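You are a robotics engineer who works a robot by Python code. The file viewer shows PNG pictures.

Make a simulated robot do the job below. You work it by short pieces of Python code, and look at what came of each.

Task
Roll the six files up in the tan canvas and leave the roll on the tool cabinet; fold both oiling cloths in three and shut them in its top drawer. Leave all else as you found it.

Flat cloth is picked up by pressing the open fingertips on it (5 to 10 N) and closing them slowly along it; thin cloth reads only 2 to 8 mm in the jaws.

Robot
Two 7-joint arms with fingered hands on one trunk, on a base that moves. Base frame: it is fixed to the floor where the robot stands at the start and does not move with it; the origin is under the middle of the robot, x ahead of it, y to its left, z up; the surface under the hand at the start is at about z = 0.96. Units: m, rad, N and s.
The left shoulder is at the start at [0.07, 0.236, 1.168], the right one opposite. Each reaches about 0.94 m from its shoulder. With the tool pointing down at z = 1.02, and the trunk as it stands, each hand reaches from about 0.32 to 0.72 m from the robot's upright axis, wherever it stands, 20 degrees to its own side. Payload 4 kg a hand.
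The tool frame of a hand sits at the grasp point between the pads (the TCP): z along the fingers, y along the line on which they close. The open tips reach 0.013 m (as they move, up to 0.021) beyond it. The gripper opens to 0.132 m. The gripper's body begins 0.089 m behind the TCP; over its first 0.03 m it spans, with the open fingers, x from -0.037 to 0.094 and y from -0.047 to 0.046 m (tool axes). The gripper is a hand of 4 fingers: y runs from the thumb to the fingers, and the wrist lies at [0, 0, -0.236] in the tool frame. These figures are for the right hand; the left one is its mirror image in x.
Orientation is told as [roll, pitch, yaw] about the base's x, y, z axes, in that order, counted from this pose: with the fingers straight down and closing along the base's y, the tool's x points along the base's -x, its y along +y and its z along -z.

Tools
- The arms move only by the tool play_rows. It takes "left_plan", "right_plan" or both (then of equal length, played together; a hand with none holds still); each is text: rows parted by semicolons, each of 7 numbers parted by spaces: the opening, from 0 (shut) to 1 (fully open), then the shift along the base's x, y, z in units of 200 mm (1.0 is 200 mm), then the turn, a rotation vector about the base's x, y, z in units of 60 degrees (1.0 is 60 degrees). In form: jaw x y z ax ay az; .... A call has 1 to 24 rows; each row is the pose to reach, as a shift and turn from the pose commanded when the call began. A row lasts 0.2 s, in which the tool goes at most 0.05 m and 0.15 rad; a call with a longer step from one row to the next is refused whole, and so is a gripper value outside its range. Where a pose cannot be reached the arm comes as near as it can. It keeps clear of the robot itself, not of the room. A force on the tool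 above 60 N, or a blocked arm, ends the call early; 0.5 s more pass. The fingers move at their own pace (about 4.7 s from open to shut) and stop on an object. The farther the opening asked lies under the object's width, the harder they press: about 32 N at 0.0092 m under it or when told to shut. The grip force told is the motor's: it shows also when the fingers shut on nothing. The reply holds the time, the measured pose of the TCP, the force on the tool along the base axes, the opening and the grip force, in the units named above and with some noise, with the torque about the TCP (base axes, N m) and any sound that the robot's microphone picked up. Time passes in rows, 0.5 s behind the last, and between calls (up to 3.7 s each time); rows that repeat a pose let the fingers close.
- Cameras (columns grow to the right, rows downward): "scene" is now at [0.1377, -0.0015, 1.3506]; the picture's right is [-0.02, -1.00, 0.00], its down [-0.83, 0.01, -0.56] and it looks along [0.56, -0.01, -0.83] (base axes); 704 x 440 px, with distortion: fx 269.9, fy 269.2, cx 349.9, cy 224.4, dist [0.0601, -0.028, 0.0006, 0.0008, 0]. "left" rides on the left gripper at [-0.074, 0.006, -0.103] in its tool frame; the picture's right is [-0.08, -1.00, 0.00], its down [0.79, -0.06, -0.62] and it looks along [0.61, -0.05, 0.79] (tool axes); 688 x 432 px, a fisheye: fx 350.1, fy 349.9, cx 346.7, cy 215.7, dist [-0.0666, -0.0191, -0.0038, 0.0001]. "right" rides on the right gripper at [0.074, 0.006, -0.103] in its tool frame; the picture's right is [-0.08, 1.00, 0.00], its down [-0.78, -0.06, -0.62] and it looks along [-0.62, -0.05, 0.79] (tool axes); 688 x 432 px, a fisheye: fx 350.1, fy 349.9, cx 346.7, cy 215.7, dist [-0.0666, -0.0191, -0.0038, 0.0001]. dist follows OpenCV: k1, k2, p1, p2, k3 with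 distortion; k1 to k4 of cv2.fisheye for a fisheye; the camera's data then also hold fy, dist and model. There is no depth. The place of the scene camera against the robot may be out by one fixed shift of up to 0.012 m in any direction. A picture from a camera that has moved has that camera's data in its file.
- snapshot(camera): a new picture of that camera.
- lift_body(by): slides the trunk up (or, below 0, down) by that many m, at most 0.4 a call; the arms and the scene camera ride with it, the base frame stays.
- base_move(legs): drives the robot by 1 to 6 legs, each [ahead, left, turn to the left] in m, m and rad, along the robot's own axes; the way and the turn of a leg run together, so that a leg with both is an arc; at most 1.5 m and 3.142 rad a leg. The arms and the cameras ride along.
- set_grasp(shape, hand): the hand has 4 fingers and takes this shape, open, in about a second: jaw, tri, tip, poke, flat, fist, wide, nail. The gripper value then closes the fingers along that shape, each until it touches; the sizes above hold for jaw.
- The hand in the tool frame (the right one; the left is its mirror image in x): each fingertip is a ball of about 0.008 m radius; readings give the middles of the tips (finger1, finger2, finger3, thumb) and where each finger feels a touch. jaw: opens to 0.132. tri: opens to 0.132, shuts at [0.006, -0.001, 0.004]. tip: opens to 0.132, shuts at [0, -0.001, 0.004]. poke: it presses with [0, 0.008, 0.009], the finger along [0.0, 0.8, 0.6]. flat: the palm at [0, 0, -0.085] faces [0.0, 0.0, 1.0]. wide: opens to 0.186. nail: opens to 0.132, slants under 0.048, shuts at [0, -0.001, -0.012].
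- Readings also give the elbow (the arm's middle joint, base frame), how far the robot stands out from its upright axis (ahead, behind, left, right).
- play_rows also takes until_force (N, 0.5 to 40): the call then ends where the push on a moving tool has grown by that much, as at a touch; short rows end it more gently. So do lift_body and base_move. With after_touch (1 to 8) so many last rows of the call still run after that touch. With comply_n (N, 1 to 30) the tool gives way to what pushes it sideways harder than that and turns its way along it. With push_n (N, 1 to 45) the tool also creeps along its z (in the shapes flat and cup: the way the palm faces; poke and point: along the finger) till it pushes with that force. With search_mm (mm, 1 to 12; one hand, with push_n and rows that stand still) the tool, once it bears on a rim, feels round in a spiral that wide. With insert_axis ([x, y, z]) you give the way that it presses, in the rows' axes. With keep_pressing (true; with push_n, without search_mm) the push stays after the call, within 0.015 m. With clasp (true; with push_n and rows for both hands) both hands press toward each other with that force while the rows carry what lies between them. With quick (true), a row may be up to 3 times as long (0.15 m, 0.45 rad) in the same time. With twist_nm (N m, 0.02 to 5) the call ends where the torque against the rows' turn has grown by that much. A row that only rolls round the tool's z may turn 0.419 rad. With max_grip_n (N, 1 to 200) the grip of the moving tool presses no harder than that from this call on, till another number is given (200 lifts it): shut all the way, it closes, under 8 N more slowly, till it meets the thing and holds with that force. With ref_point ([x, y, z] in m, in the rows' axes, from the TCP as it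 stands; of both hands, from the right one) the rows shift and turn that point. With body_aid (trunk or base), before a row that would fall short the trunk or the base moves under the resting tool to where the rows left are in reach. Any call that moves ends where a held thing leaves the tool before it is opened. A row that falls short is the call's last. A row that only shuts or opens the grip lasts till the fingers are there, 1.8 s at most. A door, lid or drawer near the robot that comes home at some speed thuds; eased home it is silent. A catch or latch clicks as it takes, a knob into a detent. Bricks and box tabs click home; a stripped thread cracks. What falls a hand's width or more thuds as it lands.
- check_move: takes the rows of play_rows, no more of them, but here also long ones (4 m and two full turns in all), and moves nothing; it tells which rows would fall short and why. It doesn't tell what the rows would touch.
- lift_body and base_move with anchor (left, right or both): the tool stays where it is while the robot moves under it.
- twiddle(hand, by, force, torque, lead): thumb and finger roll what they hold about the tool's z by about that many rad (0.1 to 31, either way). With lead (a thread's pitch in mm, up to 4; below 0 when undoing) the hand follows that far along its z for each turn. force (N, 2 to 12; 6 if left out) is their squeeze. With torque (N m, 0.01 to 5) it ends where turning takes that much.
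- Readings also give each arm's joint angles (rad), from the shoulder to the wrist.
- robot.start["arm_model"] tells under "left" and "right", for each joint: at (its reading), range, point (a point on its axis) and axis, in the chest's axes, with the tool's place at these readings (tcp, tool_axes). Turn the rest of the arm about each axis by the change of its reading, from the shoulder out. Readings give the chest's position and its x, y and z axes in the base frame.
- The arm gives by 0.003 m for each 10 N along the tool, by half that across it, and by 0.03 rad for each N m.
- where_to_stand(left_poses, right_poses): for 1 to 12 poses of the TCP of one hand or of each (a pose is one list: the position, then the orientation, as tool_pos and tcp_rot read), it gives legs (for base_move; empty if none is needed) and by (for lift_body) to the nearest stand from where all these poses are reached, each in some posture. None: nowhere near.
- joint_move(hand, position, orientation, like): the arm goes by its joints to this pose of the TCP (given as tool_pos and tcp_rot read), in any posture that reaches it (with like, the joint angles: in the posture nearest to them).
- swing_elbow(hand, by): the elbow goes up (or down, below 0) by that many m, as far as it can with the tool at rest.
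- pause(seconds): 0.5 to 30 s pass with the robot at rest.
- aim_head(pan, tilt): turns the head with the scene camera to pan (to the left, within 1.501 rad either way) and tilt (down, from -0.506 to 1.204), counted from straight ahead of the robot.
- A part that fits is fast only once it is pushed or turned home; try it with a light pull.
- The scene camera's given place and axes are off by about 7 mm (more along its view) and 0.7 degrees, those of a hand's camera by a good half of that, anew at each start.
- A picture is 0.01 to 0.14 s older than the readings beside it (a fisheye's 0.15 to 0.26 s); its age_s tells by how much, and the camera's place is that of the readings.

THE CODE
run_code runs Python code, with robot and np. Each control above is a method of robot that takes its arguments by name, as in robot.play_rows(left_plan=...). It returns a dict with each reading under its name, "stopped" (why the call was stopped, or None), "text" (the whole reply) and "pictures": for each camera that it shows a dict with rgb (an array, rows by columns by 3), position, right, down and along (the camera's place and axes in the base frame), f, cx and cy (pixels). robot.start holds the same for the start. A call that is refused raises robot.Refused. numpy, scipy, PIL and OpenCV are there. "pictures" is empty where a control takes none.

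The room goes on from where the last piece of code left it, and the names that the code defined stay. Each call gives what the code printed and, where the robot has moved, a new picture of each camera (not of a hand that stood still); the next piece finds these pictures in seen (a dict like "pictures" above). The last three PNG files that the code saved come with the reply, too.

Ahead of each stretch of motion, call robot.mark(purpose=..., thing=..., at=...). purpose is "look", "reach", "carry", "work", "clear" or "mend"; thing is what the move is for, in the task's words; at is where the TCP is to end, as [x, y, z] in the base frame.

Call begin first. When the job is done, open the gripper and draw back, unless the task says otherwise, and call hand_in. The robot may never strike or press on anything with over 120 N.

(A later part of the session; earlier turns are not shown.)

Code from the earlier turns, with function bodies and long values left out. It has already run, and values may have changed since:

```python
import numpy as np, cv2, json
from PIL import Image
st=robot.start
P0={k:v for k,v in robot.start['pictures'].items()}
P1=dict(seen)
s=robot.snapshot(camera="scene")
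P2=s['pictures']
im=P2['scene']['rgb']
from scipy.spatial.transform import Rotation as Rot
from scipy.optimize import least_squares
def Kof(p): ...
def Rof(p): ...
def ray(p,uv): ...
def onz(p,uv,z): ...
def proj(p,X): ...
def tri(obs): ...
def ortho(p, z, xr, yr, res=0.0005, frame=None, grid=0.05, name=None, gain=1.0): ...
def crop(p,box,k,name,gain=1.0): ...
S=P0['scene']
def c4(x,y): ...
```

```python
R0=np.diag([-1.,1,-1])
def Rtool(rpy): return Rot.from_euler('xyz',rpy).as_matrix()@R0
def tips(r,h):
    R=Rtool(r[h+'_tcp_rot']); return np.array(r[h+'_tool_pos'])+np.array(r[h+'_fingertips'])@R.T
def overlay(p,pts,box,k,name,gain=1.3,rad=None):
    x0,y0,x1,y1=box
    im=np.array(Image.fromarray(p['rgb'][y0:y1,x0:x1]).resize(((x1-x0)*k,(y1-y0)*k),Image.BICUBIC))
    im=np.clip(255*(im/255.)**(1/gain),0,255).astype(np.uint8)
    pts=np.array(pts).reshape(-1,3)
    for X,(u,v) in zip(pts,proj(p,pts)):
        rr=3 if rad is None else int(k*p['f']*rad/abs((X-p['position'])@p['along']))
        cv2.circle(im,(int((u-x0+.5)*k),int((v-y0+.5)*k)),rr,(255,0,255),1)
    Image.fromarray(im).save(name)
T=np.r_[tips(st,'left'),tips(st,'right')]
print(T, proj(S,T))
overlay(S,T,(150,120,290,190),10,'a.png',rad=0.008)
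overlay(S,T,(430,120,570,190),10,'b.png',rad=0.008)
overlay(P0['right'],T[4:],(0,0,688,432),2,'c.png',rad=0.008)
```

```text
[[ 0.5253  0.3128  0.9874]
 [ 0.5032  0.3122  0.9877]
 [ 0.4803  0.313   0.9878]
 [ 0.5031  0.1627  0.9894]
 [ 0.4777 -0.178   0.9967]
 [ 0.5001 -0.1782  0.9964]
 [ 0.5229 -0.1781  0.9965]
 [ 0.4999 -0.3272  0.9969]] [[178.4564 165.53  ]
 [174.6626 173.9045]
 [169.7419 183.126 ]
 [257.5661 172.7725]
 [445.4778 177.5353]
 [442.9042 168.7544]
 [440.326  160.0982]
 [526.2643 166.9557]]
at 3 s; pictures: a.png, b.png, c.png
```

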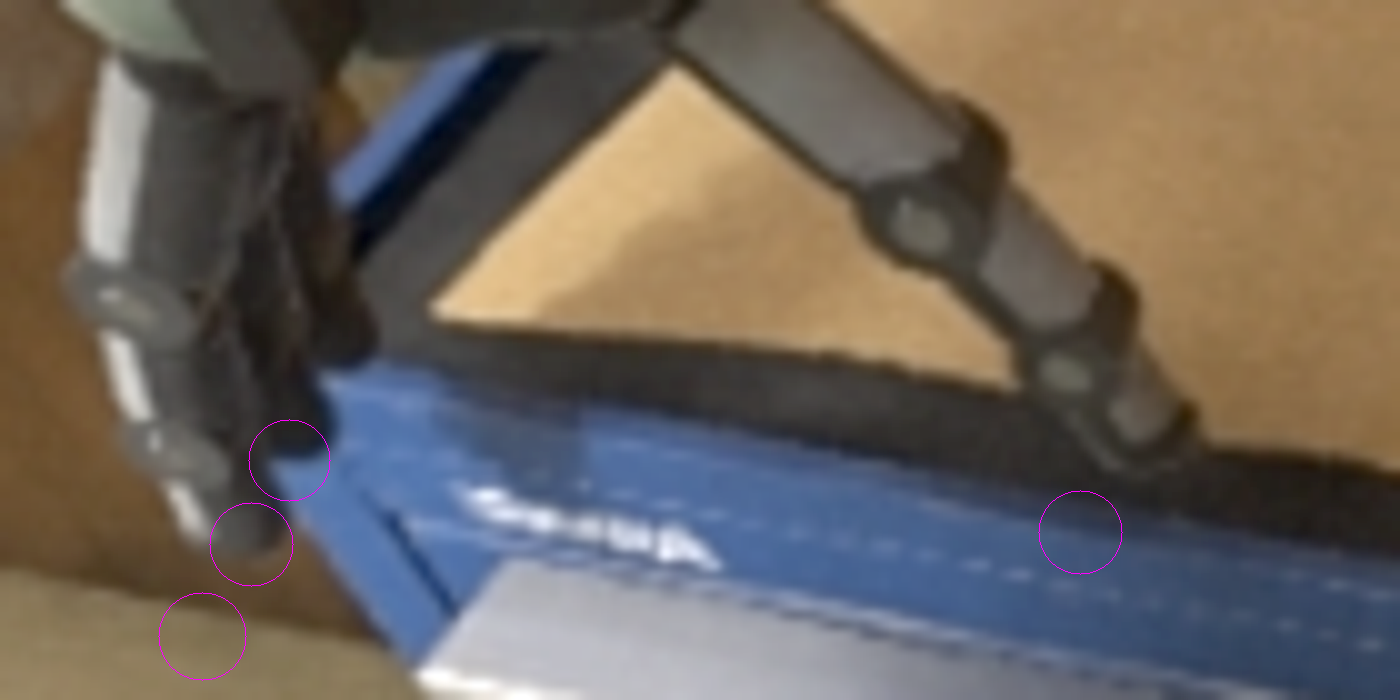

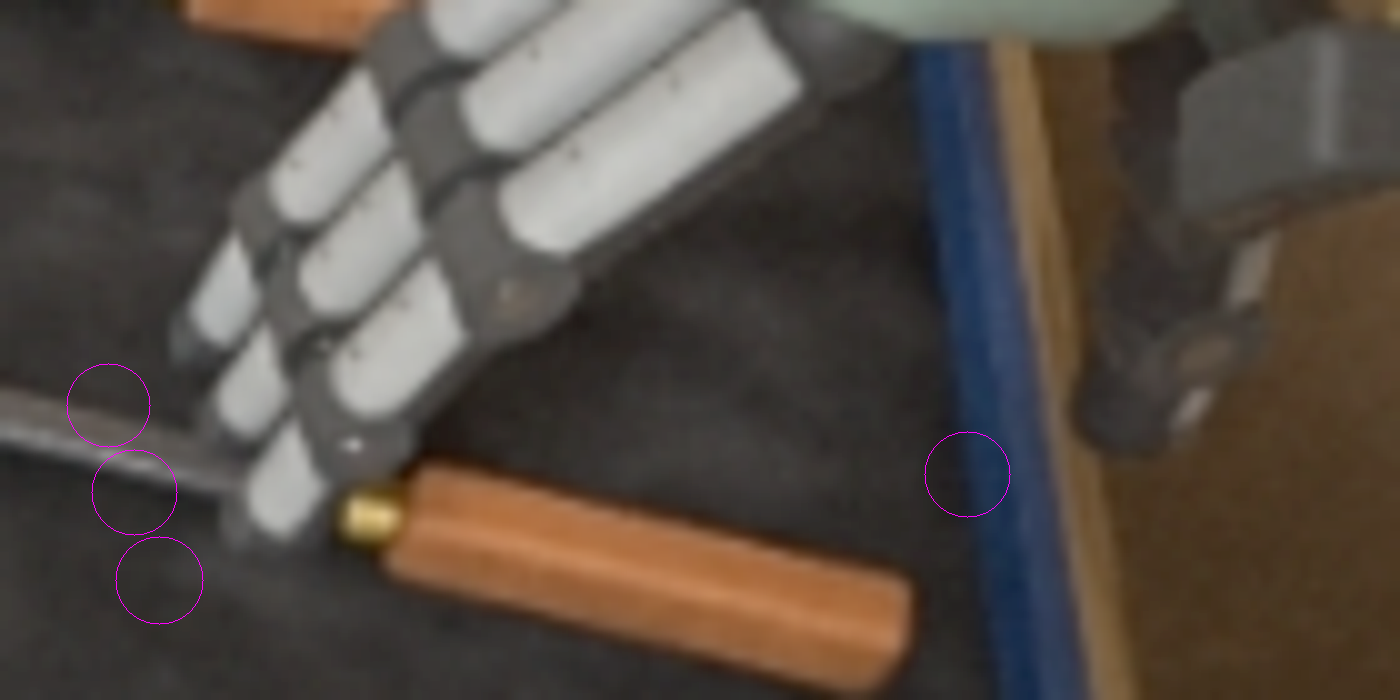

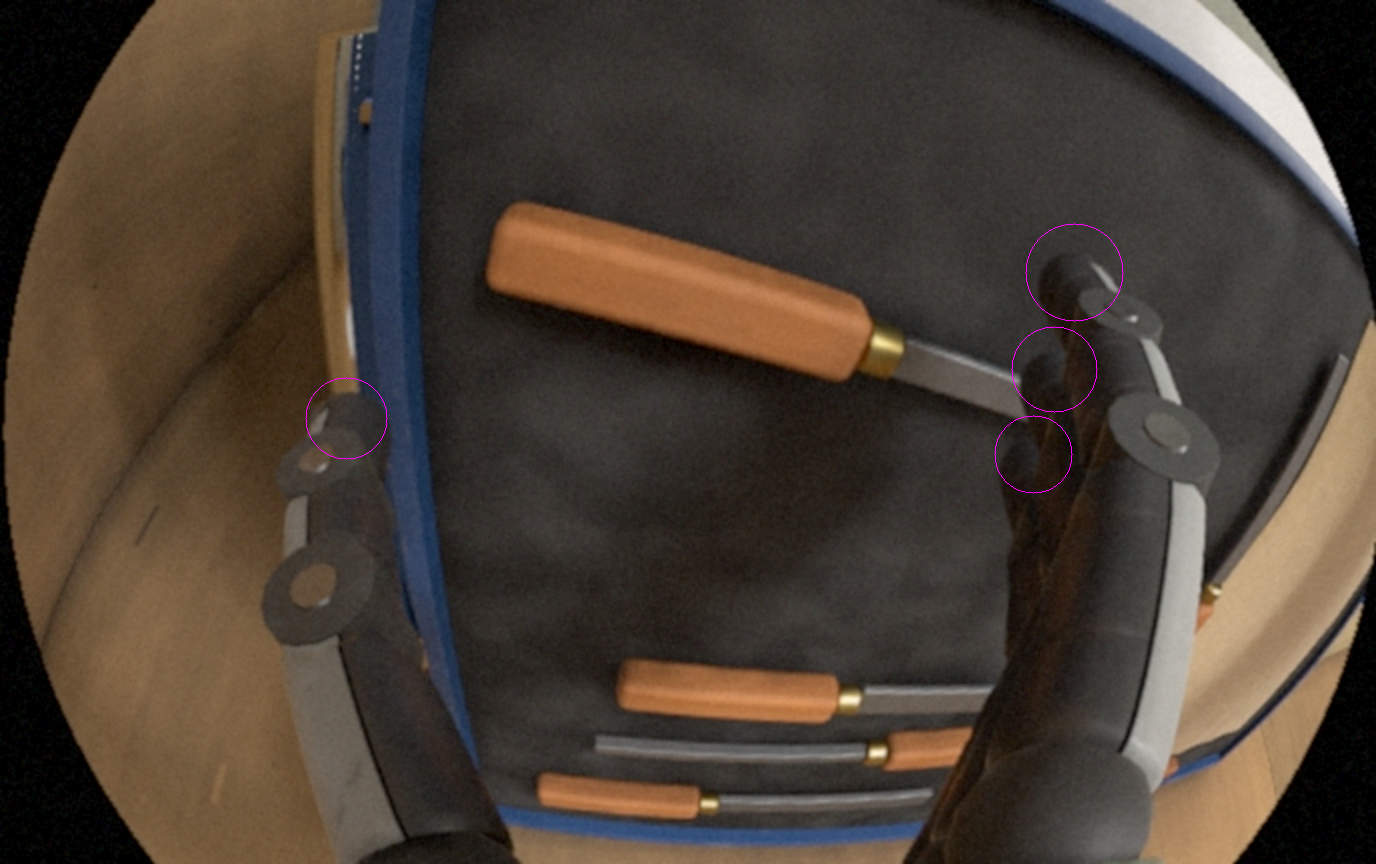

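```python
crop(S,(290,40,540,200),6,'a.png',1.2)
crop(P0['left'],(0,0,688,432),2,'b.png',1.3)
crop(P1['scene'],(440,190,704,440),5,'c.png',1.2)
```

```text
at 3 s; pictures: a.png, b.png, c.png
```

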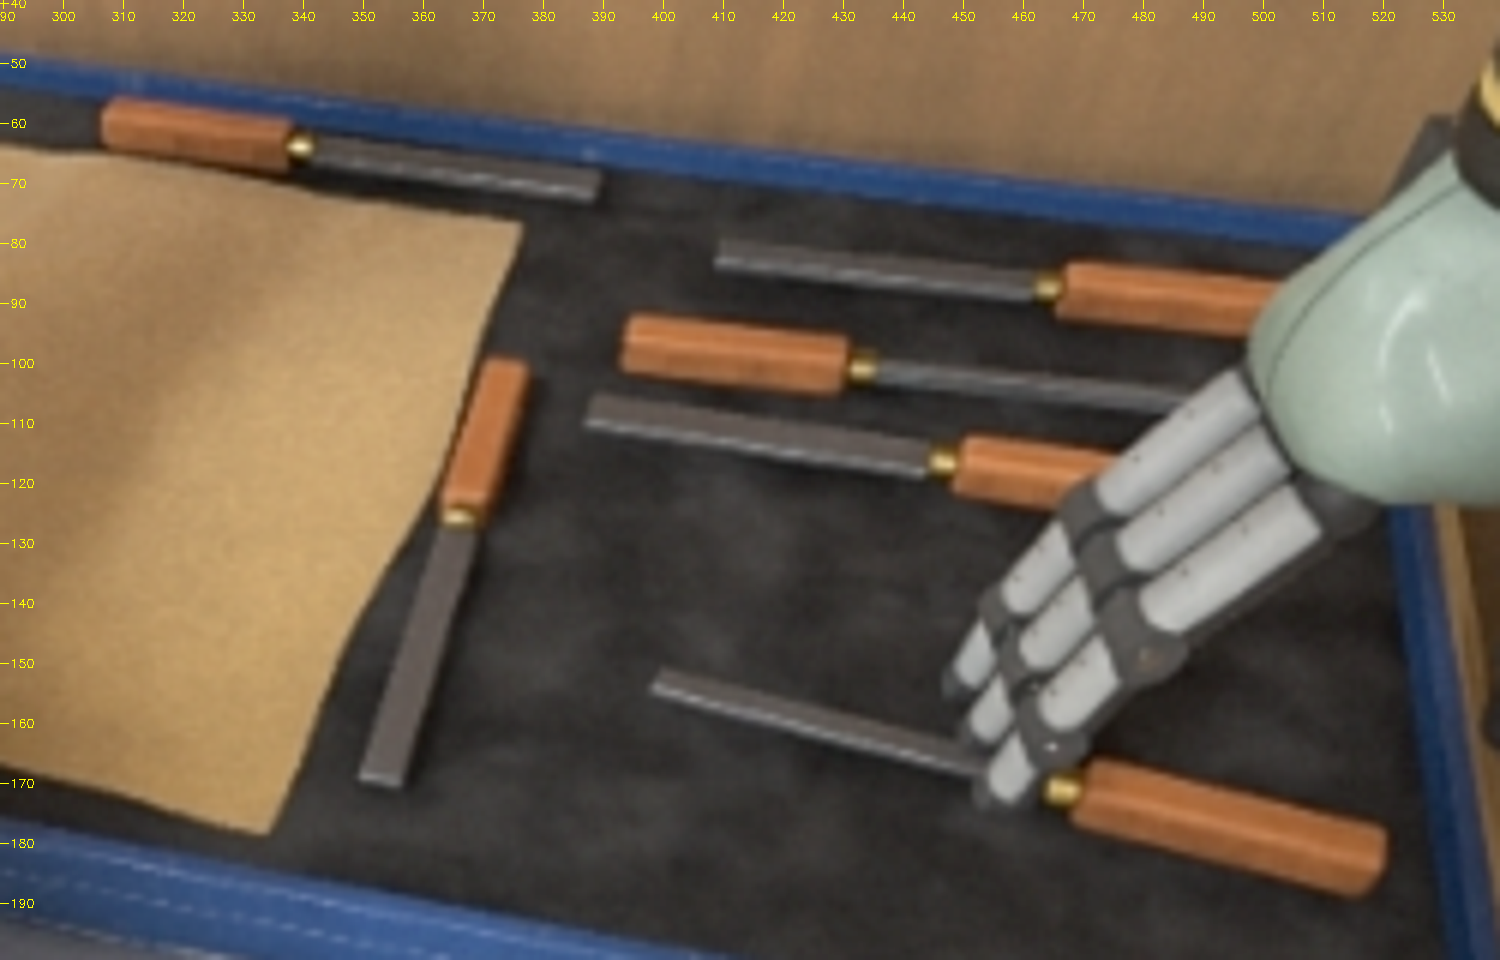

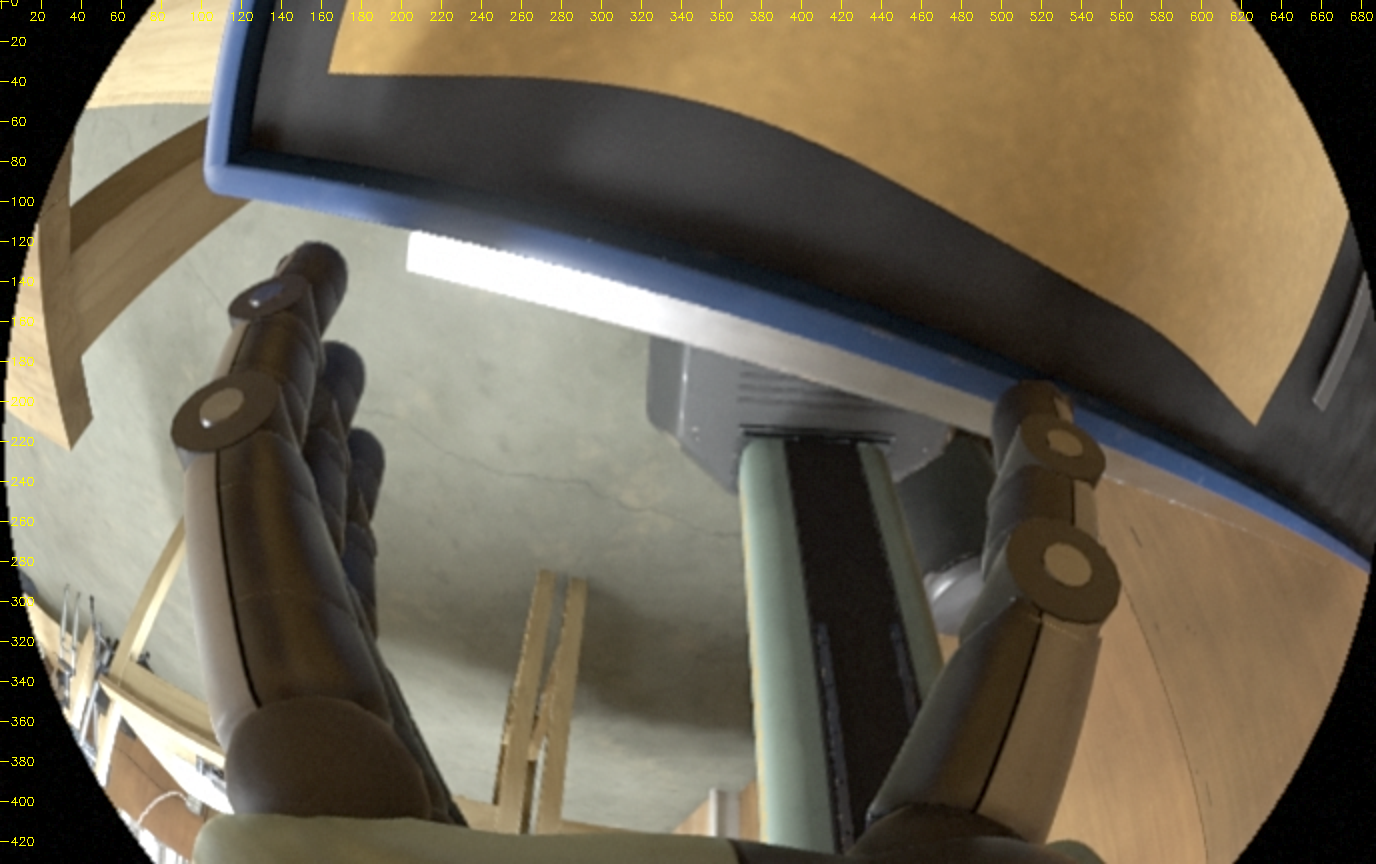

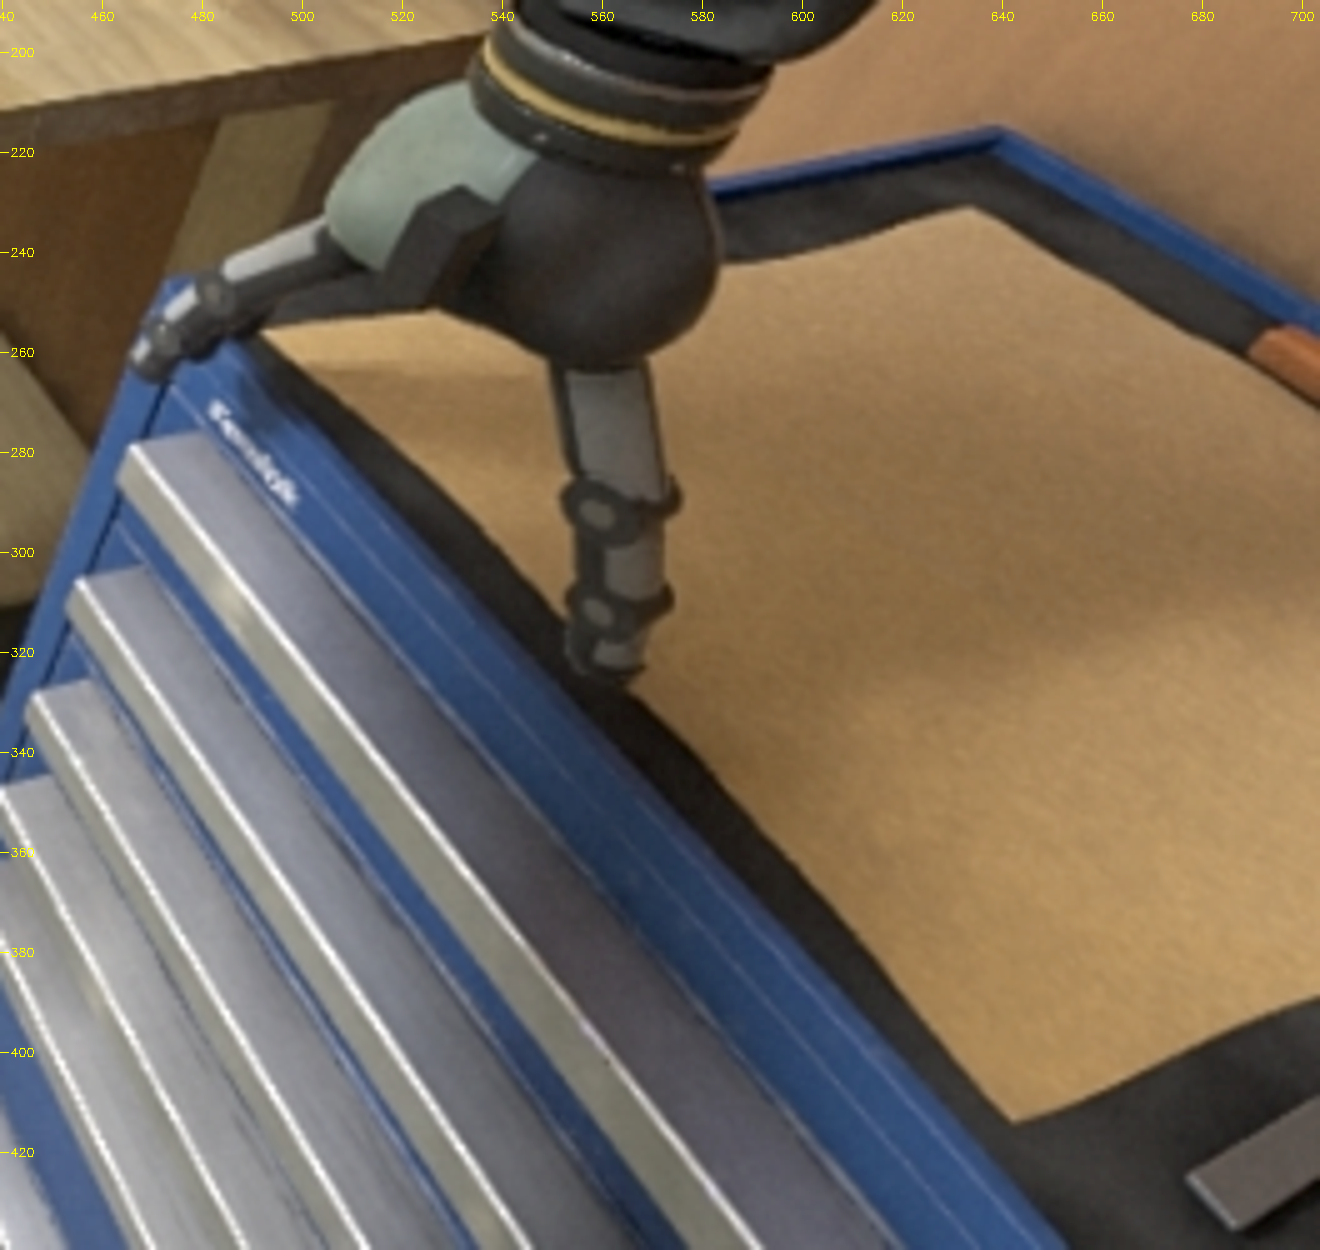

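```python
CAL={'scene':np.zeros(6),'left':np.zeros(6),'right':np.zeros(6),'shift':np.zeros(3)}
def fix(p,cam,cal=None,hd=0.0):
    cal=CAL if cal is None else cal
    c=cal[cam]; R=Rof(p)
    q=dict(p); q['position']=np.array(p['position'])+R.T@c[3:]
    if cam=='scene': q['position']=q['position']+Rot.from_euler('z',hd).apply(cal['shift'])
    R2=Rot.from_rotvec(c[:3]).as_matrix()@R
    q['right'],q['down'],q['along']=R2
    return q
VIEWS={'S':(P0['scene'],'scene',0),'P1':(P1['scene'],'scene',0),'L':(P0['left'],'left',0),'R':(P0['right'],'right',0)}
FE={'cNL':{'S':(192.9,151.1),'L':(164,36),'P1':(490.5,255.7)},
'cNR':{'S':(334,178.5),'L':(627.5,212),'P1':(642.5,414)},
'cFL':{'S':(270.9,61.6),'P1':(633.5,230.6)},
'kFL':{'S':(266.6,45.6),'P1':(639,214.7)},
't5':{'S':(353,169.5),'L':(658,202),'P1':(682,430),'R':(671,178)},
'f1':{'S':(466.5,171),'R':(440.5,175)},'f2':{'S':(446.5,116.3),'R':(425,350)},'f3':{'S':(433,100.8),'R':(438,376)},
'f4':{'S':(464,87.3),'R':(354,401.5)},'f5':{'S':(366,125.5),'R':(605.5,296.5)},
'h1':{'S':(192.1,186.4),'L':(203,135),'P1':(466.5,278.7)}}
KN=[('S',T[0],(183,152),2),('S',T[1],(178.5,161.3),2),('S',T[2],(173.8,171),2),('S',T[3],(264,162),2),
('S',T[4],(456,170.5),2),('S',T[5],(453,161.5),2),('S',T[6],(450.2,152.5),2),('S',T[7],(542,160.7),2),
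('P1',T[3],(560,319.5),2.5),('P1',T[2],(470,261),2.5),
('R',T[4],(539,146),3),('R',T[7],(175,215),3),
('L',T[0],(155.3,138.8),3),('L',T[1],(165.3,187.3),3),('L',T[2],(176.8,229.3),3),('L',T[3],(515.3,208.3),3)]
ZP={'cNL':(0.96,0.01),'cNR':(0.96,0.01),'cFL':(0.96,0.01)}
def bundle(VIEWS,FE,KN,ZP={},same=[]):
    names=list(FE)
    X0=[tri([(fix(VIEWS[v][0],VIEWS[v][1],None,VIEWS[v][2]),uv) for v,uv in FE[n].items()])[0] for n in names]
    def unpack(x): return {'scene':x[0:6],'left':x[6:12],'right':x[12:18],'shift':x[18:21]},x[21:].reshape(-1,3)
    def res(x):
        cal,X=unpack(x); V={k:fix(p,c,cal,h) for k,(p,c,h) in VIEWS.items()}; r=[]
        for n,Xi in zip(names,X):
            for v,uv in FE[n].items(): r+=list((proj(V[v],Xi)[0]-uv)/(0.7 if VIEWS[v][1]=='scene' else 2.0))
            if n in ZP: r.append((Xi[2]-ZP[n][0])/ZP[n][1])
        for g in same:
            zs=np.array([X[names.index(n)][2] for n in g]); r+=list((zs-zs.mean())/0.0015)
        for v,Xk,uv,s in KN: r+=list((proj(V[v],Xk)[0]-uv)/s)
        r+=list(cal['scene'][:3]/0.01)+list(cal['scene'][3:]/0.006)+list(cal['shift']/0.006)
        for h in('left','right'): r+=list(cal[h][:3]/0.007)+list(cal[h][3:]/0.003)
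        return np.array(r)
    x0=np.r_[CAL['scene'],CAL['left'],CAL['right'],CAL['shift'],np.ravel(X0)]
    s=least_squares(res,x0,x_scale=0.01,loss='soft_l1',f_scale=2)
    cal,X=unpack(s.x); print('rms',np.sqrt(np.mean(s.fun**2)),'max',abs(s.fun).max())
    return cal,dict(zip(names,X))
cal,X=bundle(VIEWS,FE,KN,ZP,[['cNL','cNR','cFL'],['f1','f2','f3','f4','f5']])
print(cal)
for k,v in X.items(): print(k,v)
CAL.update(cal)
Sx=fix(S,'scene')
ortho(Sx,0.96,(0.3,1.05),(-0.45,0.45),res=0.0007,name='o0.png');
```

```text
rms 0.5131375920173268 max 1.8818908132492487
{'scene': array([ 0.0075,  0.0122,  0.0188, -0.0032,  0.0022,  0.0098]), 'left': array([-0.0015, -0.0061,  0.0007,  0.0008,  0.0003, -0.0027]), 'right': array([ 0.0029, -0.0015,  0.0061, -0.0015, -0.0037, -0.0016]), 'shift': array([-0.0038,  0.0033, -0.0077])}
cNL [0.5637 0.3203 0.9599]
cNR [0.4918 0.0355 0.9608]
cFL [0.9219 0.2242 0.9601]
kFL [1.008  0.2491 0.9614]
t5 [0.5097 0.0002 0.9666]
f1 [ 0.5072 -0.2106  0.967 ]
f2 [ 0.6707 -0.2042  0.9672]
f3 [ 0.7297 -0.1845  0.967 ]
f4 [ 0.7846 -0.2675  0.9667]
f5 [ 0.6407 -0.0274  0.967 ]
h1 [0.4984 0.316  0.9289]
at 3 s; pictures: o0.png
```

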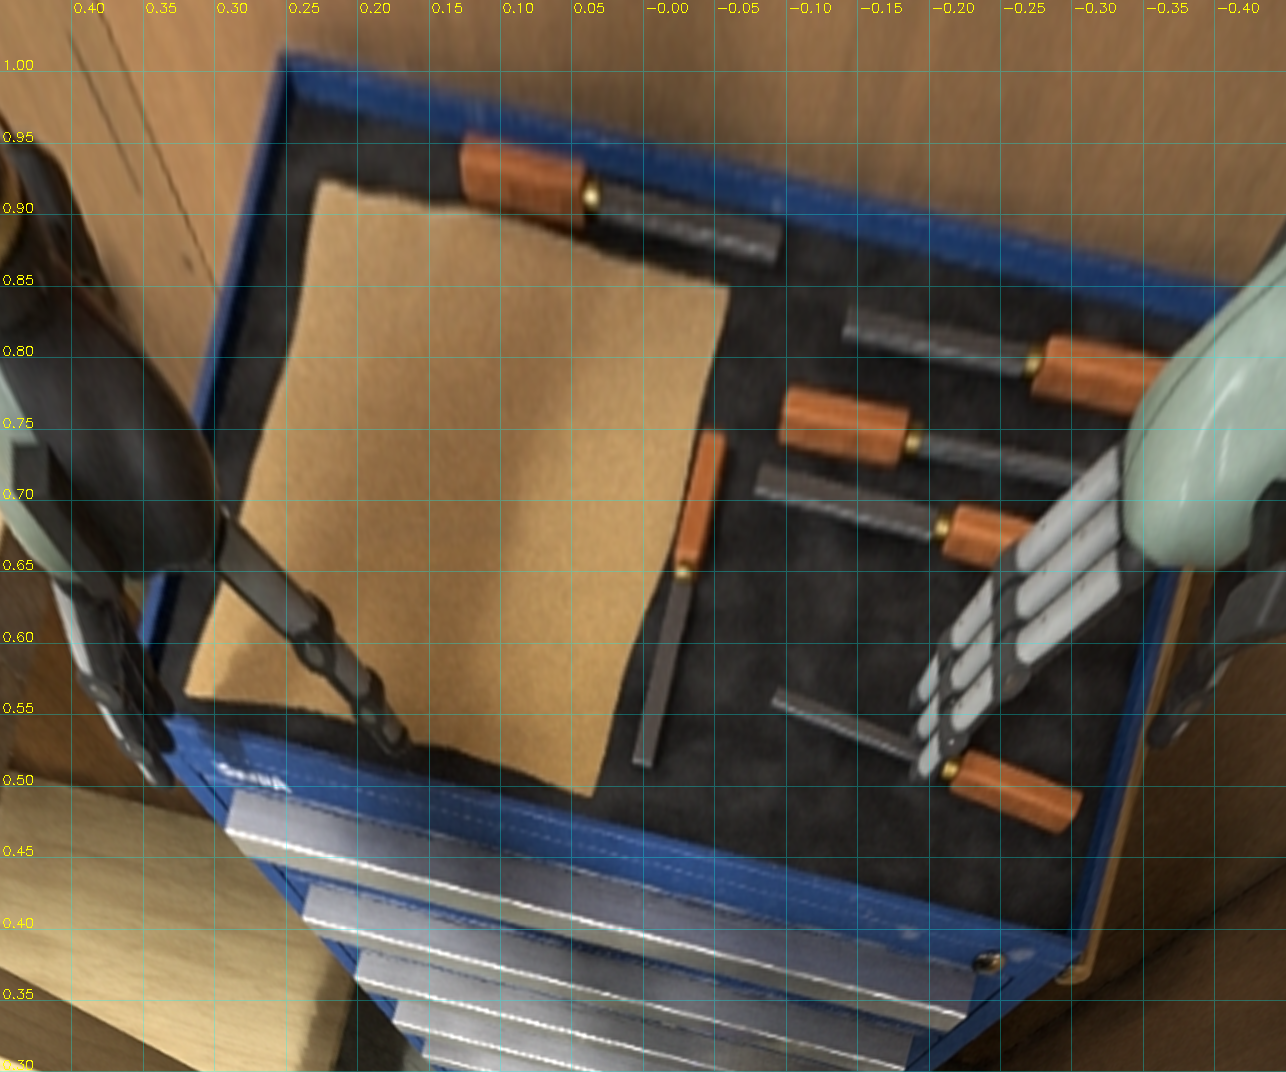

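```python
Rx=fix(P0['right'],'right'); Lx=fix(P0['left'],'left'); P1x=fix(P1['scene'],'scene'); P2x=fix(P2['scene'],'scene')
# handle front-top edge of top drawer
a=onz(Sx,c4(170,667),0.929); b=onz(Sx,c4(1402,930),0.929); print(a,b,np.arctan2(a[0]-b[0],a[1]-b[1]))
TH=-np.arctan2(a[0]-b[0],a[1]-b[1])
def toC(X,th=None):
    th=TH if th is None else th
    X=np.array(X,float); return Rot.from_euler('z',-th).apply(X)
def frC(X,th=None):
    th=TH if th is None else th
    return Rot.from_euler('z',th).apply(np.array(X,float))
print('handle',toC(a),toC(b))
for n,uv in dict(corner=(520,272),rwall=(531,410),benchleg=(203,338),benchleg2=(214,319),base=(352,366)).items(): print(n,toC(onz(Sx,uv,0)))
print('bench corner',toC(tri([(Sx,(1,260)),(P1x,(336.5,229))])[0]))
print('mallet',toC(tri([(Sx,(58,100.5)),(P1x,(431,169))])[0]))
for uv in [(236,103),(540,196),(470,157),(430,129)]: print('bench back',toC(onz(P1x,uv,0.88)))
ortho(Sx,0.968,(0.38,0.98),(-0.25,0.5),res=0.0006,frame=(0,0,TH),name='a.png')
ortho(Rx,0.968,(0.42,0.92),(-0.25,0.25),res=0.0004,frame=(0,0,TH),name='b.png',gain=1.4);
```

```text
[0.4979 0.3155 0.929 ] [ 0.355 -0.244  0.929] 0.2500598247848743
handle [0.4043 0.4289 0.929 ] [ 0.4043 -0.1485  0.929 ]
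corner [ 0.9329 -0.671   0.    ]
rwall [ 0.3179 -0.6576  0.    ]
benchleg [0.2247 0.7552 0.    ]
benchleg2 [0.3118 0.7519 0.    ]
base [0.2815 0.0679 0.    ]
bench corner [0.1934 0.7372 0.8626]
mallet [0.5634 0.8896 0.9394]
bench back [-0.1788  2.1987  0.88  ]
bench back [0.8829 0.7244 0.88  ]
bench back [0.8449 1.0591 0.88  ]
bench back [0.8494 1.4275 0.88  ]
at 3 s; pictures: a.png, b.png
```

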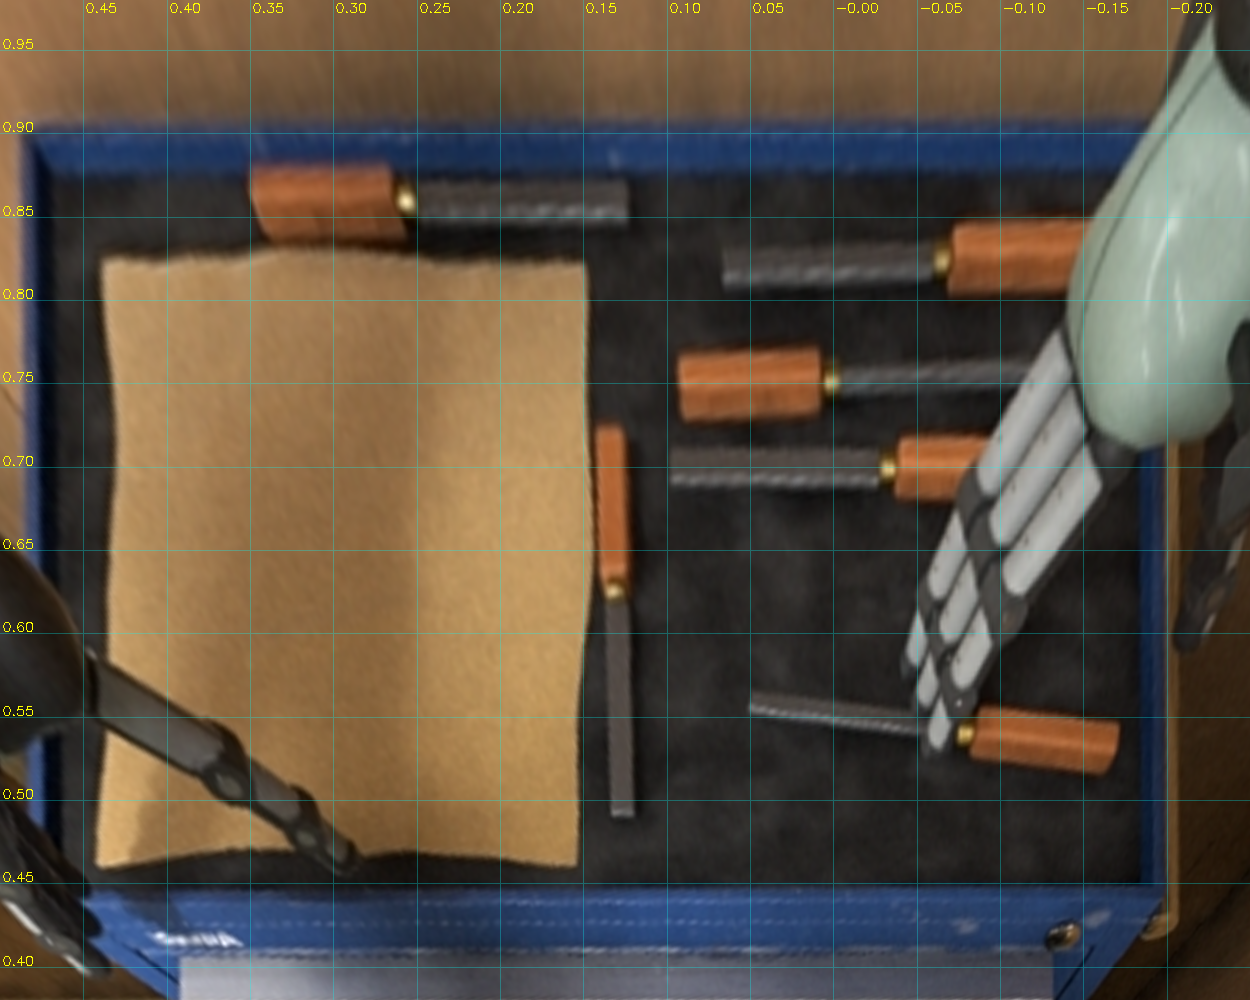

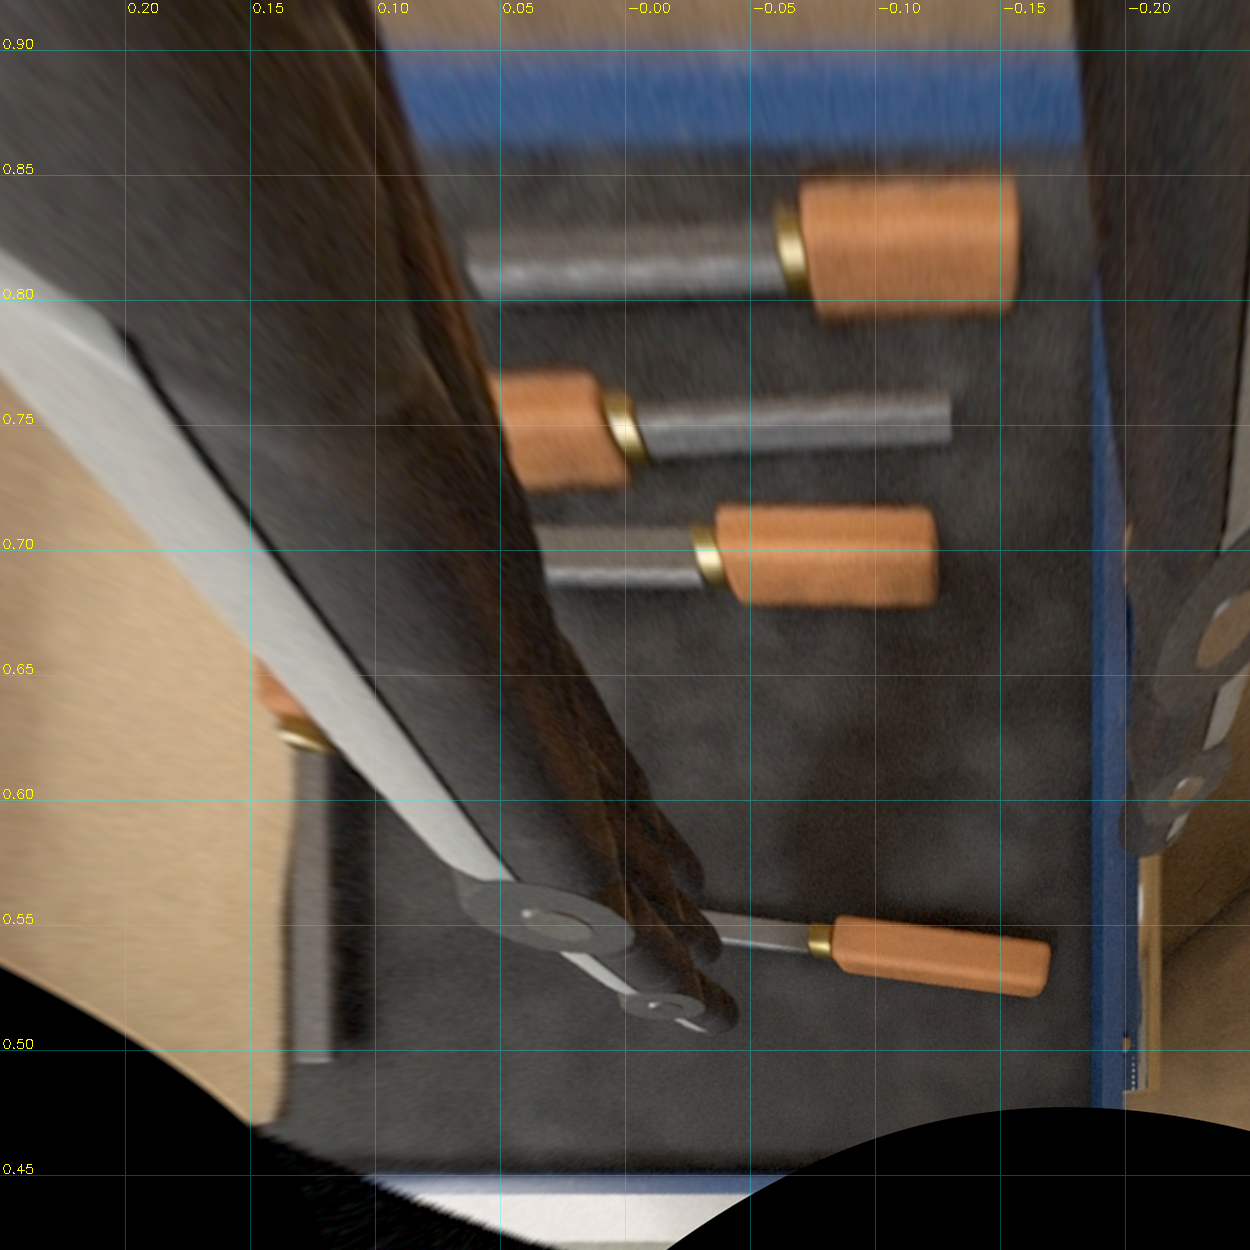

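```python
AM=robot.start['arm_model']
def fk(h,q,full=False):
    m=AM[h]; R=np.eye(3); t=np.zeros(3); pts=[]
    for i in range(7):
        a=np.array(m['axis'][i]); a=a/np.linalg.norm(a); p=np.array(m['point'][i])
        pts.append(R@p+t)
        Ri=Rot.from_rotvec(a*(q[i]-m['at'][i])).as_matrix(); ti=p-Ri@p
        t=R@ti+t; R=R@Ri
    P=R@np.array(m['tcp'])+t; Q=R@np.array(m['tool_axes']).T
    return (P,Q,np.array(pts)) if full else (P,Q)
def ik(h,P,Q,q0=None,w=0.002):
    m=AM[h]; lo,hi=np.array(m['range']).T; q0=np.clip(np.array(m['at'] if q0 is None else q0,float),lo+.021,hi-.021)
    def f(q):
        p,r=fk(h,q); return np.r_[p-P,0.2*Rot.from_matrix(r@Q.T).as_rotvec(),w*(q-q0)]
    s=least_squares(f,q0,bounds=(lo+.02,hi-.02)); return s.x,np.linalg.norm(s.fun[:3]),np.linalg.norm(s.fun[3:6])/0.2
def ori(yaw,tilt=0,lean=0,th=0):
    # yaw about z; tilt>0: fingers point ahead (wrist nearer to robot); lean>0: fingers point to the left; all in frame turned by th
    return (Rot.from_euler('z',th)*Rot.from_euler('y',-np.radians(tilt))*Rot.from_euler('x',np.radians(lean))*Rot.from_euler('z',np.radians(yaw))).as_matrix()@R0
for (u0,v0) in [(0.095,0.24)]:
  for h,u,v,yaw,tilt in [('right',0.538,-0.11,90,0),('right',0.70,-0.07,90,0),('right',0.75,0.04,90,0),('right',0.825,-0.1,90,0),('right',0.825,-0.1,90,10),('left',0.86,0.30,90,10),('left',0.86,0.30,90,20),('right',0.86,0.3,90,20),('right',0.66,0.13,0,0),('right',0.81,0.2,90,0),('left',0.81,0.39,90,0),('right',0.49,0.2,90,0),('left',0.49,0.39,90,0),('right',0.58,0.36,90,0),('left',0.66,0.13,0,0),('left',0.75,0.05,90,0)]:
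    q,e,er=ik(h,np.array([u-u0-0.004,v-v0,0.975-1.1676]),ori(yaw,tilt))
    print(h,u,v,yaw,tilt,q.round(2),round(e,4),round(er,3),fk(h,q,True)[2][3])
```

```text
right 0.538 -0.11 90 0 [-0.59  2.17  0.68  2.07 -1.33  0.43 -0.65] 0.0 0.0 [ 0.2029 -0.5116  0.1638]
right 0.7 -0.07 90 0 [-0.99  2.55  0.9   1.39 -1.35  0.52 -0.88] 0.0001 0.001 [ 0.3286 -0.41    0.1495]
right 0.75 0.04 90 0 [-1.13  2.55  1.19  1.45 -1.3   0.34 -0.7 ] 0.0238 0.184 [ 0.3456 -0.4063  0.12  ]
right 0.825 -0.1 90 0 [-1.13  2.55  1.    1.08 -1.24  0.42 -1.06] 0.0282 0.219 [ 0.3465 -0.4085  0.1147]
right 0.825 -0.1 90 10 [-1.13  2.55  1.01  1.11 -1.19  0.36 -1.03] 0.0132 0.101 [ 0.3465 -0.4085  0.1147]
left 0.86 0.3 90 10 [ 1.87 -0.23 -2.55  0.46 -1.07  0.92 -0.68] 0.0044 0.036 [0.3924 0.139  0.0764]
left 0.86 0.3 90 20 [ 1.89 -0.04 -2.08  0.73 -1.2   0.35 -0.73] 0.0 0.0 [0.3988 0.1946 0.0963]
right 0.86 0.3 90 20 [-1.13  2.55  1.1   1.74 -0.58 -0.04 -0.45] 0.1313 0.568 [ 0.3461 -0.4072  0.1175]
right 0.66 0.13 0 0 [-1.13  2.55  1.31  1.77 -1.3   0.32  1.21] 0.0233 0.179 [ 0.3447 -0.4053  0.1234]
right 0.81 0.2 90 0 [-1.13  2.55  1.16  1.62 -0.88  0.26 -0.44] 0.0806 0.507 [ 0.3458 -0.4066  0.1192]
left 0.81 0.39 90 0 [ 1.92 -0.09 -2.55  0.56 -1.28  1.02 -0.94] 0.0019 0.017 [0.3984 0.188  0.0946]
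right 0.49 0.2 90 0 [-1.13  2.55  1.49  2.25 -1.27  0.35  0.16] 0.0238 0.181 [ 0.3428 -0.4045  0.1287]
left 0.49 0.39 90 0 [ 2.28  0.63 -1.98  2.28 -1.22  0.45  0.04] 0.0 0.0 [0.2984 0.4177 0.1861]
right 0.58 0.36 90 0 [-1.13  2.55  1.33  2.11 -0.83  0.21  0.08] 0.0951 0.555 [ 0.3445 -0.4052  0.124 ]
left 0.66 0.13 0 0 [ 2.11 -0.29 -2.15  1.06 -1.16  0.81 -1.77] 0.0 0.0 [0.3532 0.1095 0.1529]
left 0.75 0.05 90 0 [ 2.06 -0.38 -2.38  0.84 -0.7   0.91  0.01] 0.0272 0.216 [0.3536 0.0861 0.1292]
at 3 s; pictures: none, as the robot has not moved
```

```python
qR=np.array([2.37,0.71,-2.214,1.913,-1.307,0.522,1.082])
print(fk('right',qR)[0],fk('right',AM['right']['at'])[0])
qR[6]=-0.5
qL=np.array([2.35,0.67,-2.22,1.9,-1.27,0.52,-0.45])
u0,v0=0.09,0.24
for dz in (0.04,0.10,0.16):
  print('dz',dz)
  for h,u,v,yaw,tilt in [('right',0.538,-0.11,90,0),('right',0.70,-0.07,90,0),('right',0.825,-0.1,90,0),('right',0.825,-0.1,90,10),('left',0.86,0.30,90,10),('left',0.86,0.30,90,15),('right',0.66,0.13,0,0),('right',0.81,0.2,90,0),('left',0.81,0.39,90,0),('right',0.49,0.2,90,0),('left',0.49,0.39,90,0),('right',0.58,0.36,90,0)]:
    q,e,er=ik(h,np.array([u-u0-0.004,v-v0,0.975-1.1676-dz]),ori(yaw,tilt),qR if h=='right' else qL)
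    print(h,u,v,yaw,tilt,q.round(2),round(e,4),round(er,3),fk(h,q,True)[2][3])
```

```text
[ 0.4933 -0.2521 -0.1623] [ 0.4931 -0.2523 -0.1626]
dz 0.04
right 0.538 -0.11 90 0 [ 2.39  1.02 -2.37  2.06 -1.33  0.32 -0.65] 0.0 0.0 [ 0.2187 -0.5199  0.1326]
right 0.7 -0.07 90 0 [ 2.15  0.56 -2.38  1.42 -1.17  0.55 -0.8 ] 0.0 0.0 [ 0.3347 -0.4013  0.1486]
right 0.825 -0.1 90 0 [ 1.81  0.19 -2.55  0.46 -1.26  0.91 -1.24] 0.0068 0.058 [ 0.4064 -0.2831  0.0596]
right 0.825 -0.1 90 10 [ 2.01  0.36 -2.55  0.94 -0.93  0.69 -0.88] 0.0 0.0 [ 0.3765 -0.3429  0.1174]
left 0.86 0.3 90 10 [ 1.8  -0.23 -2.55  0.43 -1.02  0.88 -0.66] 0.0044 0.035 [0.397  0.1385 0.0521]
left 0.86 0.3 90 15 [ 1.9  -0.16 -2.55  0.7  -0.85  0.76 -0.45] 0.0001 0.001 [0.3953 0.1611 0.0881]
right 0.66 0.13 0 0 [ 1.98  0.34 -1.97  1.53 -1.33  0.4   1.16] 0.0 0.0 [ 0.379  -0.3253  0.1255]
right 0.81 0.2 90 0 [ 1.85 -0.25 -2.55  0.52 -1.11  1.01 -0.66] 0.0065 0.054 [ 0.3925 -0.133   0.0677]
left 0.81 0.39 90 0 [ 1.85 -0.08 -2.55  0.55 -1.21  0.98 -0.89] 0.0013 0.011 [0.4041 0.1885 0.0719]
right 0.49 0.2 90 0 [ 2.14  0.3  -1.93  2.13 -1.13  0.37  0.24] 0.0 0.0 [ 0.3576 -0.3103  0.1765]
left 0.49 0.39 90 0 [ 2.25  0.6  -2.09  2.28 -1.13  0.35  0.05] 0.0 0.0 [0.3114 0.408  0.1785]
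right 0.58 0.36 90 0 [ 2.04 -0.19 -1.95  1.39 -1.19  0.54  0.02] 0.0 0.0 [ 0.37   -0.1425  0.1439]
dz 0.1
right 0.538 -0.11 90 0 [ 2.27  1.02 -2.42  2.06 -1.21  0.2  -0.64] 0.0 0.0 [ 0.2341 -0.5204  0.1111]
right 0.7 -0.07 90 0 [ 2.04  0.57 -2.38  1.43 -1.08  0.46 -0.76] 0.0 0.0 [ 0.3472 -0.4052  0.1177]
right 0.825 -0.1 90 0 [ 1.71  0.18 -2.55  0.43 -1.17  0.9  -1.18] 0.0051 0.042 [ 0.4109 -0.2816  0.0238]
right 0.825 -0.1 90 10 [ 1.9   0.38 -2.51  0.94 -0.87  0.6  -0.86] 0.0 0.0 [ 0.3849 -0.3487  0.0847]
left 0.86 0.3 90 10 [ 1.69 -0.24 -2.55  0.39 -0.97  0.82 -0.63] 0.0038 0.029 [0.4002 0.1371 0.016 ]
left 0.86 0.3 90 15 [ 1.81 -0.16 -2.55  0.69 -0.8   0.67 -0.43] 0.0001 0.001 [0.4026 0.1626 0.0554]
right 0.66 0.13 0 0 [ 1.87  0.35 -1.99  1.53 -1.27  0.3   1.17] 0.0 0.0 [ 0.3907 -0.3263  0.0897]
right 0.81 0.2 90 0 [ 1.73 -0.26 -2.55  0.48 -1.06  0.94 -0.64] 0.0055 0.045 [ 0.3973 -0.1306  0.03  ]
left 0.81 0.39 90 0 [ 1.78 -0.06 -2.55  0.6  -1.08  0.91 -0.77] 0.0003 0.002 [0.4093 0.1963 0.0475]
right 0.49 0.2 90 0 [ 2.02  0.27 -2.    2.12 -1.1   0.22  0.24] 0.0 0.0 [ 0.3799 -0.3002  0.1381]
left 0.49 0.39 90 0 [ 2.11  0.57 -2.15  2.27 -1.08  0.18  0.04] 0.0 0.0 [0.3377 0.4001 0.1445]
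right 0.58 0.36 90 0 [ 1.93 -0.2  -1.99  1.39 -1.14  0.44  0.03] 0.0 0.0 [ 0.3837 -0.1385  0.1068]
dz 0.16
right 0.538 -0.11 90 0 [ 2.13  1.   -2.46  2.02 -1.09  0.09 -0.65] 0.0 0.0 [ 0.2531 -0.5162  0.0888]
right 0.7 -0.07 90 0 [ 1.92  0.56 -2.39  1.4  -1.    0.39 -0.75] 0.0 0.0 [ 0.36   -0.4032  0.0845]
right 0.825 -0.1 90 0 [ 1.6   0.18 -2.55  0.39 -1.06  0.87 -1.12] 0.0049 0.04 [ 0.4117 -0.2795 -0.0134]
right 0.825 -0.1 90 10 [ 1.79  0.38 -2.5   0.9  -0.8   0.55 -0.84] 0.0 0.0 [ 0.393  -0.3469  0.048 ]
left 0.86 0.3 90 10 [ 1.58 -0.24 -2.55  0.35 -0.9   0.75 -0.61] 0.0051 0.037 [ 0.3997  0.1366 -0.021 ]
left 0.86 0.3 90 15 [ 1.67 -0.18 -2.55  0.59 -0.79  0.62 -0.46] 0.0001 0.001 [0.4055 0.1563 0.0097]
right 0.66 0.13 0 0 [ 1.76  0.34 -2.01  1.5  -1.21  0.21  1.16] 0.0 0.0 [ 0.3997 -0.3233  0.0514]
right 0.81 0.2 90 0 [ 1.62 -0.26 -2.55  0.42 -1.    0.87 -0.62] 0.0063 0.05 [ 0.3981 -0.1294 -0.0082]
left 0.81 0.39 90 0 [ 1.66 -0.07 -2.55  0.54 -1.01  0.86 -0.75] 0.0003 0.002 [0.4121 0.1931 0.0071]
right 0.49 0.2 90 0 [ 1.89  0.24 -2.06  2.07 -1.06  0.09  0.21] 0.0 0.0 [ 0.3973 -0.29    0.0948]
left 0.49 0.39 90 0 [ 1.97  0.53 -2.21  2.22 -1.03  0.03  0.01] 0.0 0.0 [0.3603 0.3908 0.1049]
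right 0.58 0.36 90 0 [ 1.81 -0.22 -2.05  1.35 -1.1   0.35  0.02] 0.0 0.0 [ 0.3923 -0.1317  0.0669]
at 3 s; pictures: none, as the robot has not moved
```

```python
LOG=[]
def brief(r,hands=('left','right')):
    global last
    last=r
    print('t',r.get('clock'),'stopped:',r.get('stopped'),'base',r.get('robot x, y, heading'),'chest z',r.get('chest position',[0,0,0])[2])
    for h in hands:
        if h+'_tool_pos' not in r: continue
        print(' ',h,'C',toC(r[h+'_tool_pos']),'rot',r[h+'_tcp_rot'],'F',toC(r[h+'_ft_force']).round(1),'w',r[h+'_grip_width'],'gf',r[h+'_grip_force'],'q',r[h+'_joint angles'])
    known={'clock','robot x, y, heading','stands out','chest position','chest axes','head pan, tilt','trunk travel left (down, up)'}
    for ln in r['text'].split('\n'):
        k=ln.split(':')[0]
        if k in known: continue
        if any(k==h+'_'+s for h in('left','right') for s in('tool_pos','tcp_rot','ft_force','torque','grip_width','grip_force','shape','fingertips','joint angles','elbow')): continue
        print('   >',ln)
def leg_to(x,y,hd,r=None):
    bx,by,bh=(last if r is None else r)['robot x, y, heading']
    d=Rot.from_euler('z',-bh).apply([x-bx,y-by,0]); t=(hd-bh+np.pi)%(2*np.pi)-np.pi
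    d=Rot.from_euler('z',-t/2).apply(d)/np.sinc(t/2/np.pi)
    return [float(d[0]),float(d[1]),float(t)]
robot.mark(purpose="look", thing="files and canvas", at=[0.503,0.238,0.993])
r=robot.aim_head(pan=0.0,tilt=0.9)
g=frC([0.10,0.27,0])
robot.mark(purpose="reach", thing="files", at=[float(v) for v in frC([0.60,0.02,1.10])])
r=robot.lift_body(by=0.10); brief(r)
s=robot.snapshot(camera='scene')['pictures']['scene']; Sa=s; ra=r
leg=leg_to(g[0],g[1],TH); print(leg)
r=robot.base_move(legs=[leg]); brief(r)
```

```text
t 6.8 stopped: None base [-0.0014, -0.0007, -0.001] chest z 1.2679
  left C [0.4288 0.3556 1.0919] rot [0.0, 0.014, 0.002] F [ 0.5 -0.2  0.3] w 0.1318 gf 0.1 q [2.351, 0.668, -2.225, 1.906, -1.267, 0.524, -2.025]
  right C [ 0.5472 -0.121   1.1006] rot [0.003, 0.007, -0.004] F [ 0.1 -0.3  0.2] w 0.1318 gf 0.0 q [-0.775, 2.429, 0.929, 1.915, -1.307, 0.52, 1.082]
[0.1344103311031854, 0.25702189559354444, -0.2490598247848741]
t 8.9 stopped: None base [0.1629, 0.2346, -0.249] chest z 1.2678
  left C [0.6014 0.5072 1.0942] rot [0.002, 0.011, -0.248] F [-0.1 -0.3  0.2] w 0.1318 gf 0.0 q [2.353, 0.668, -2.224, 1.908, -1.269, 0.524, -2.023]
  right C [0.5986 0.0163 1.1018] rot [0.005, 0.003, -0.253] F [ 0.  -0.4  0.1] w 0.1318 gf 0.0 q [-0.771, 2.428, 0.929, 1.916, -1.309, 0.522, 1.084]
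at 9 s; pictures: scene, right, left
```

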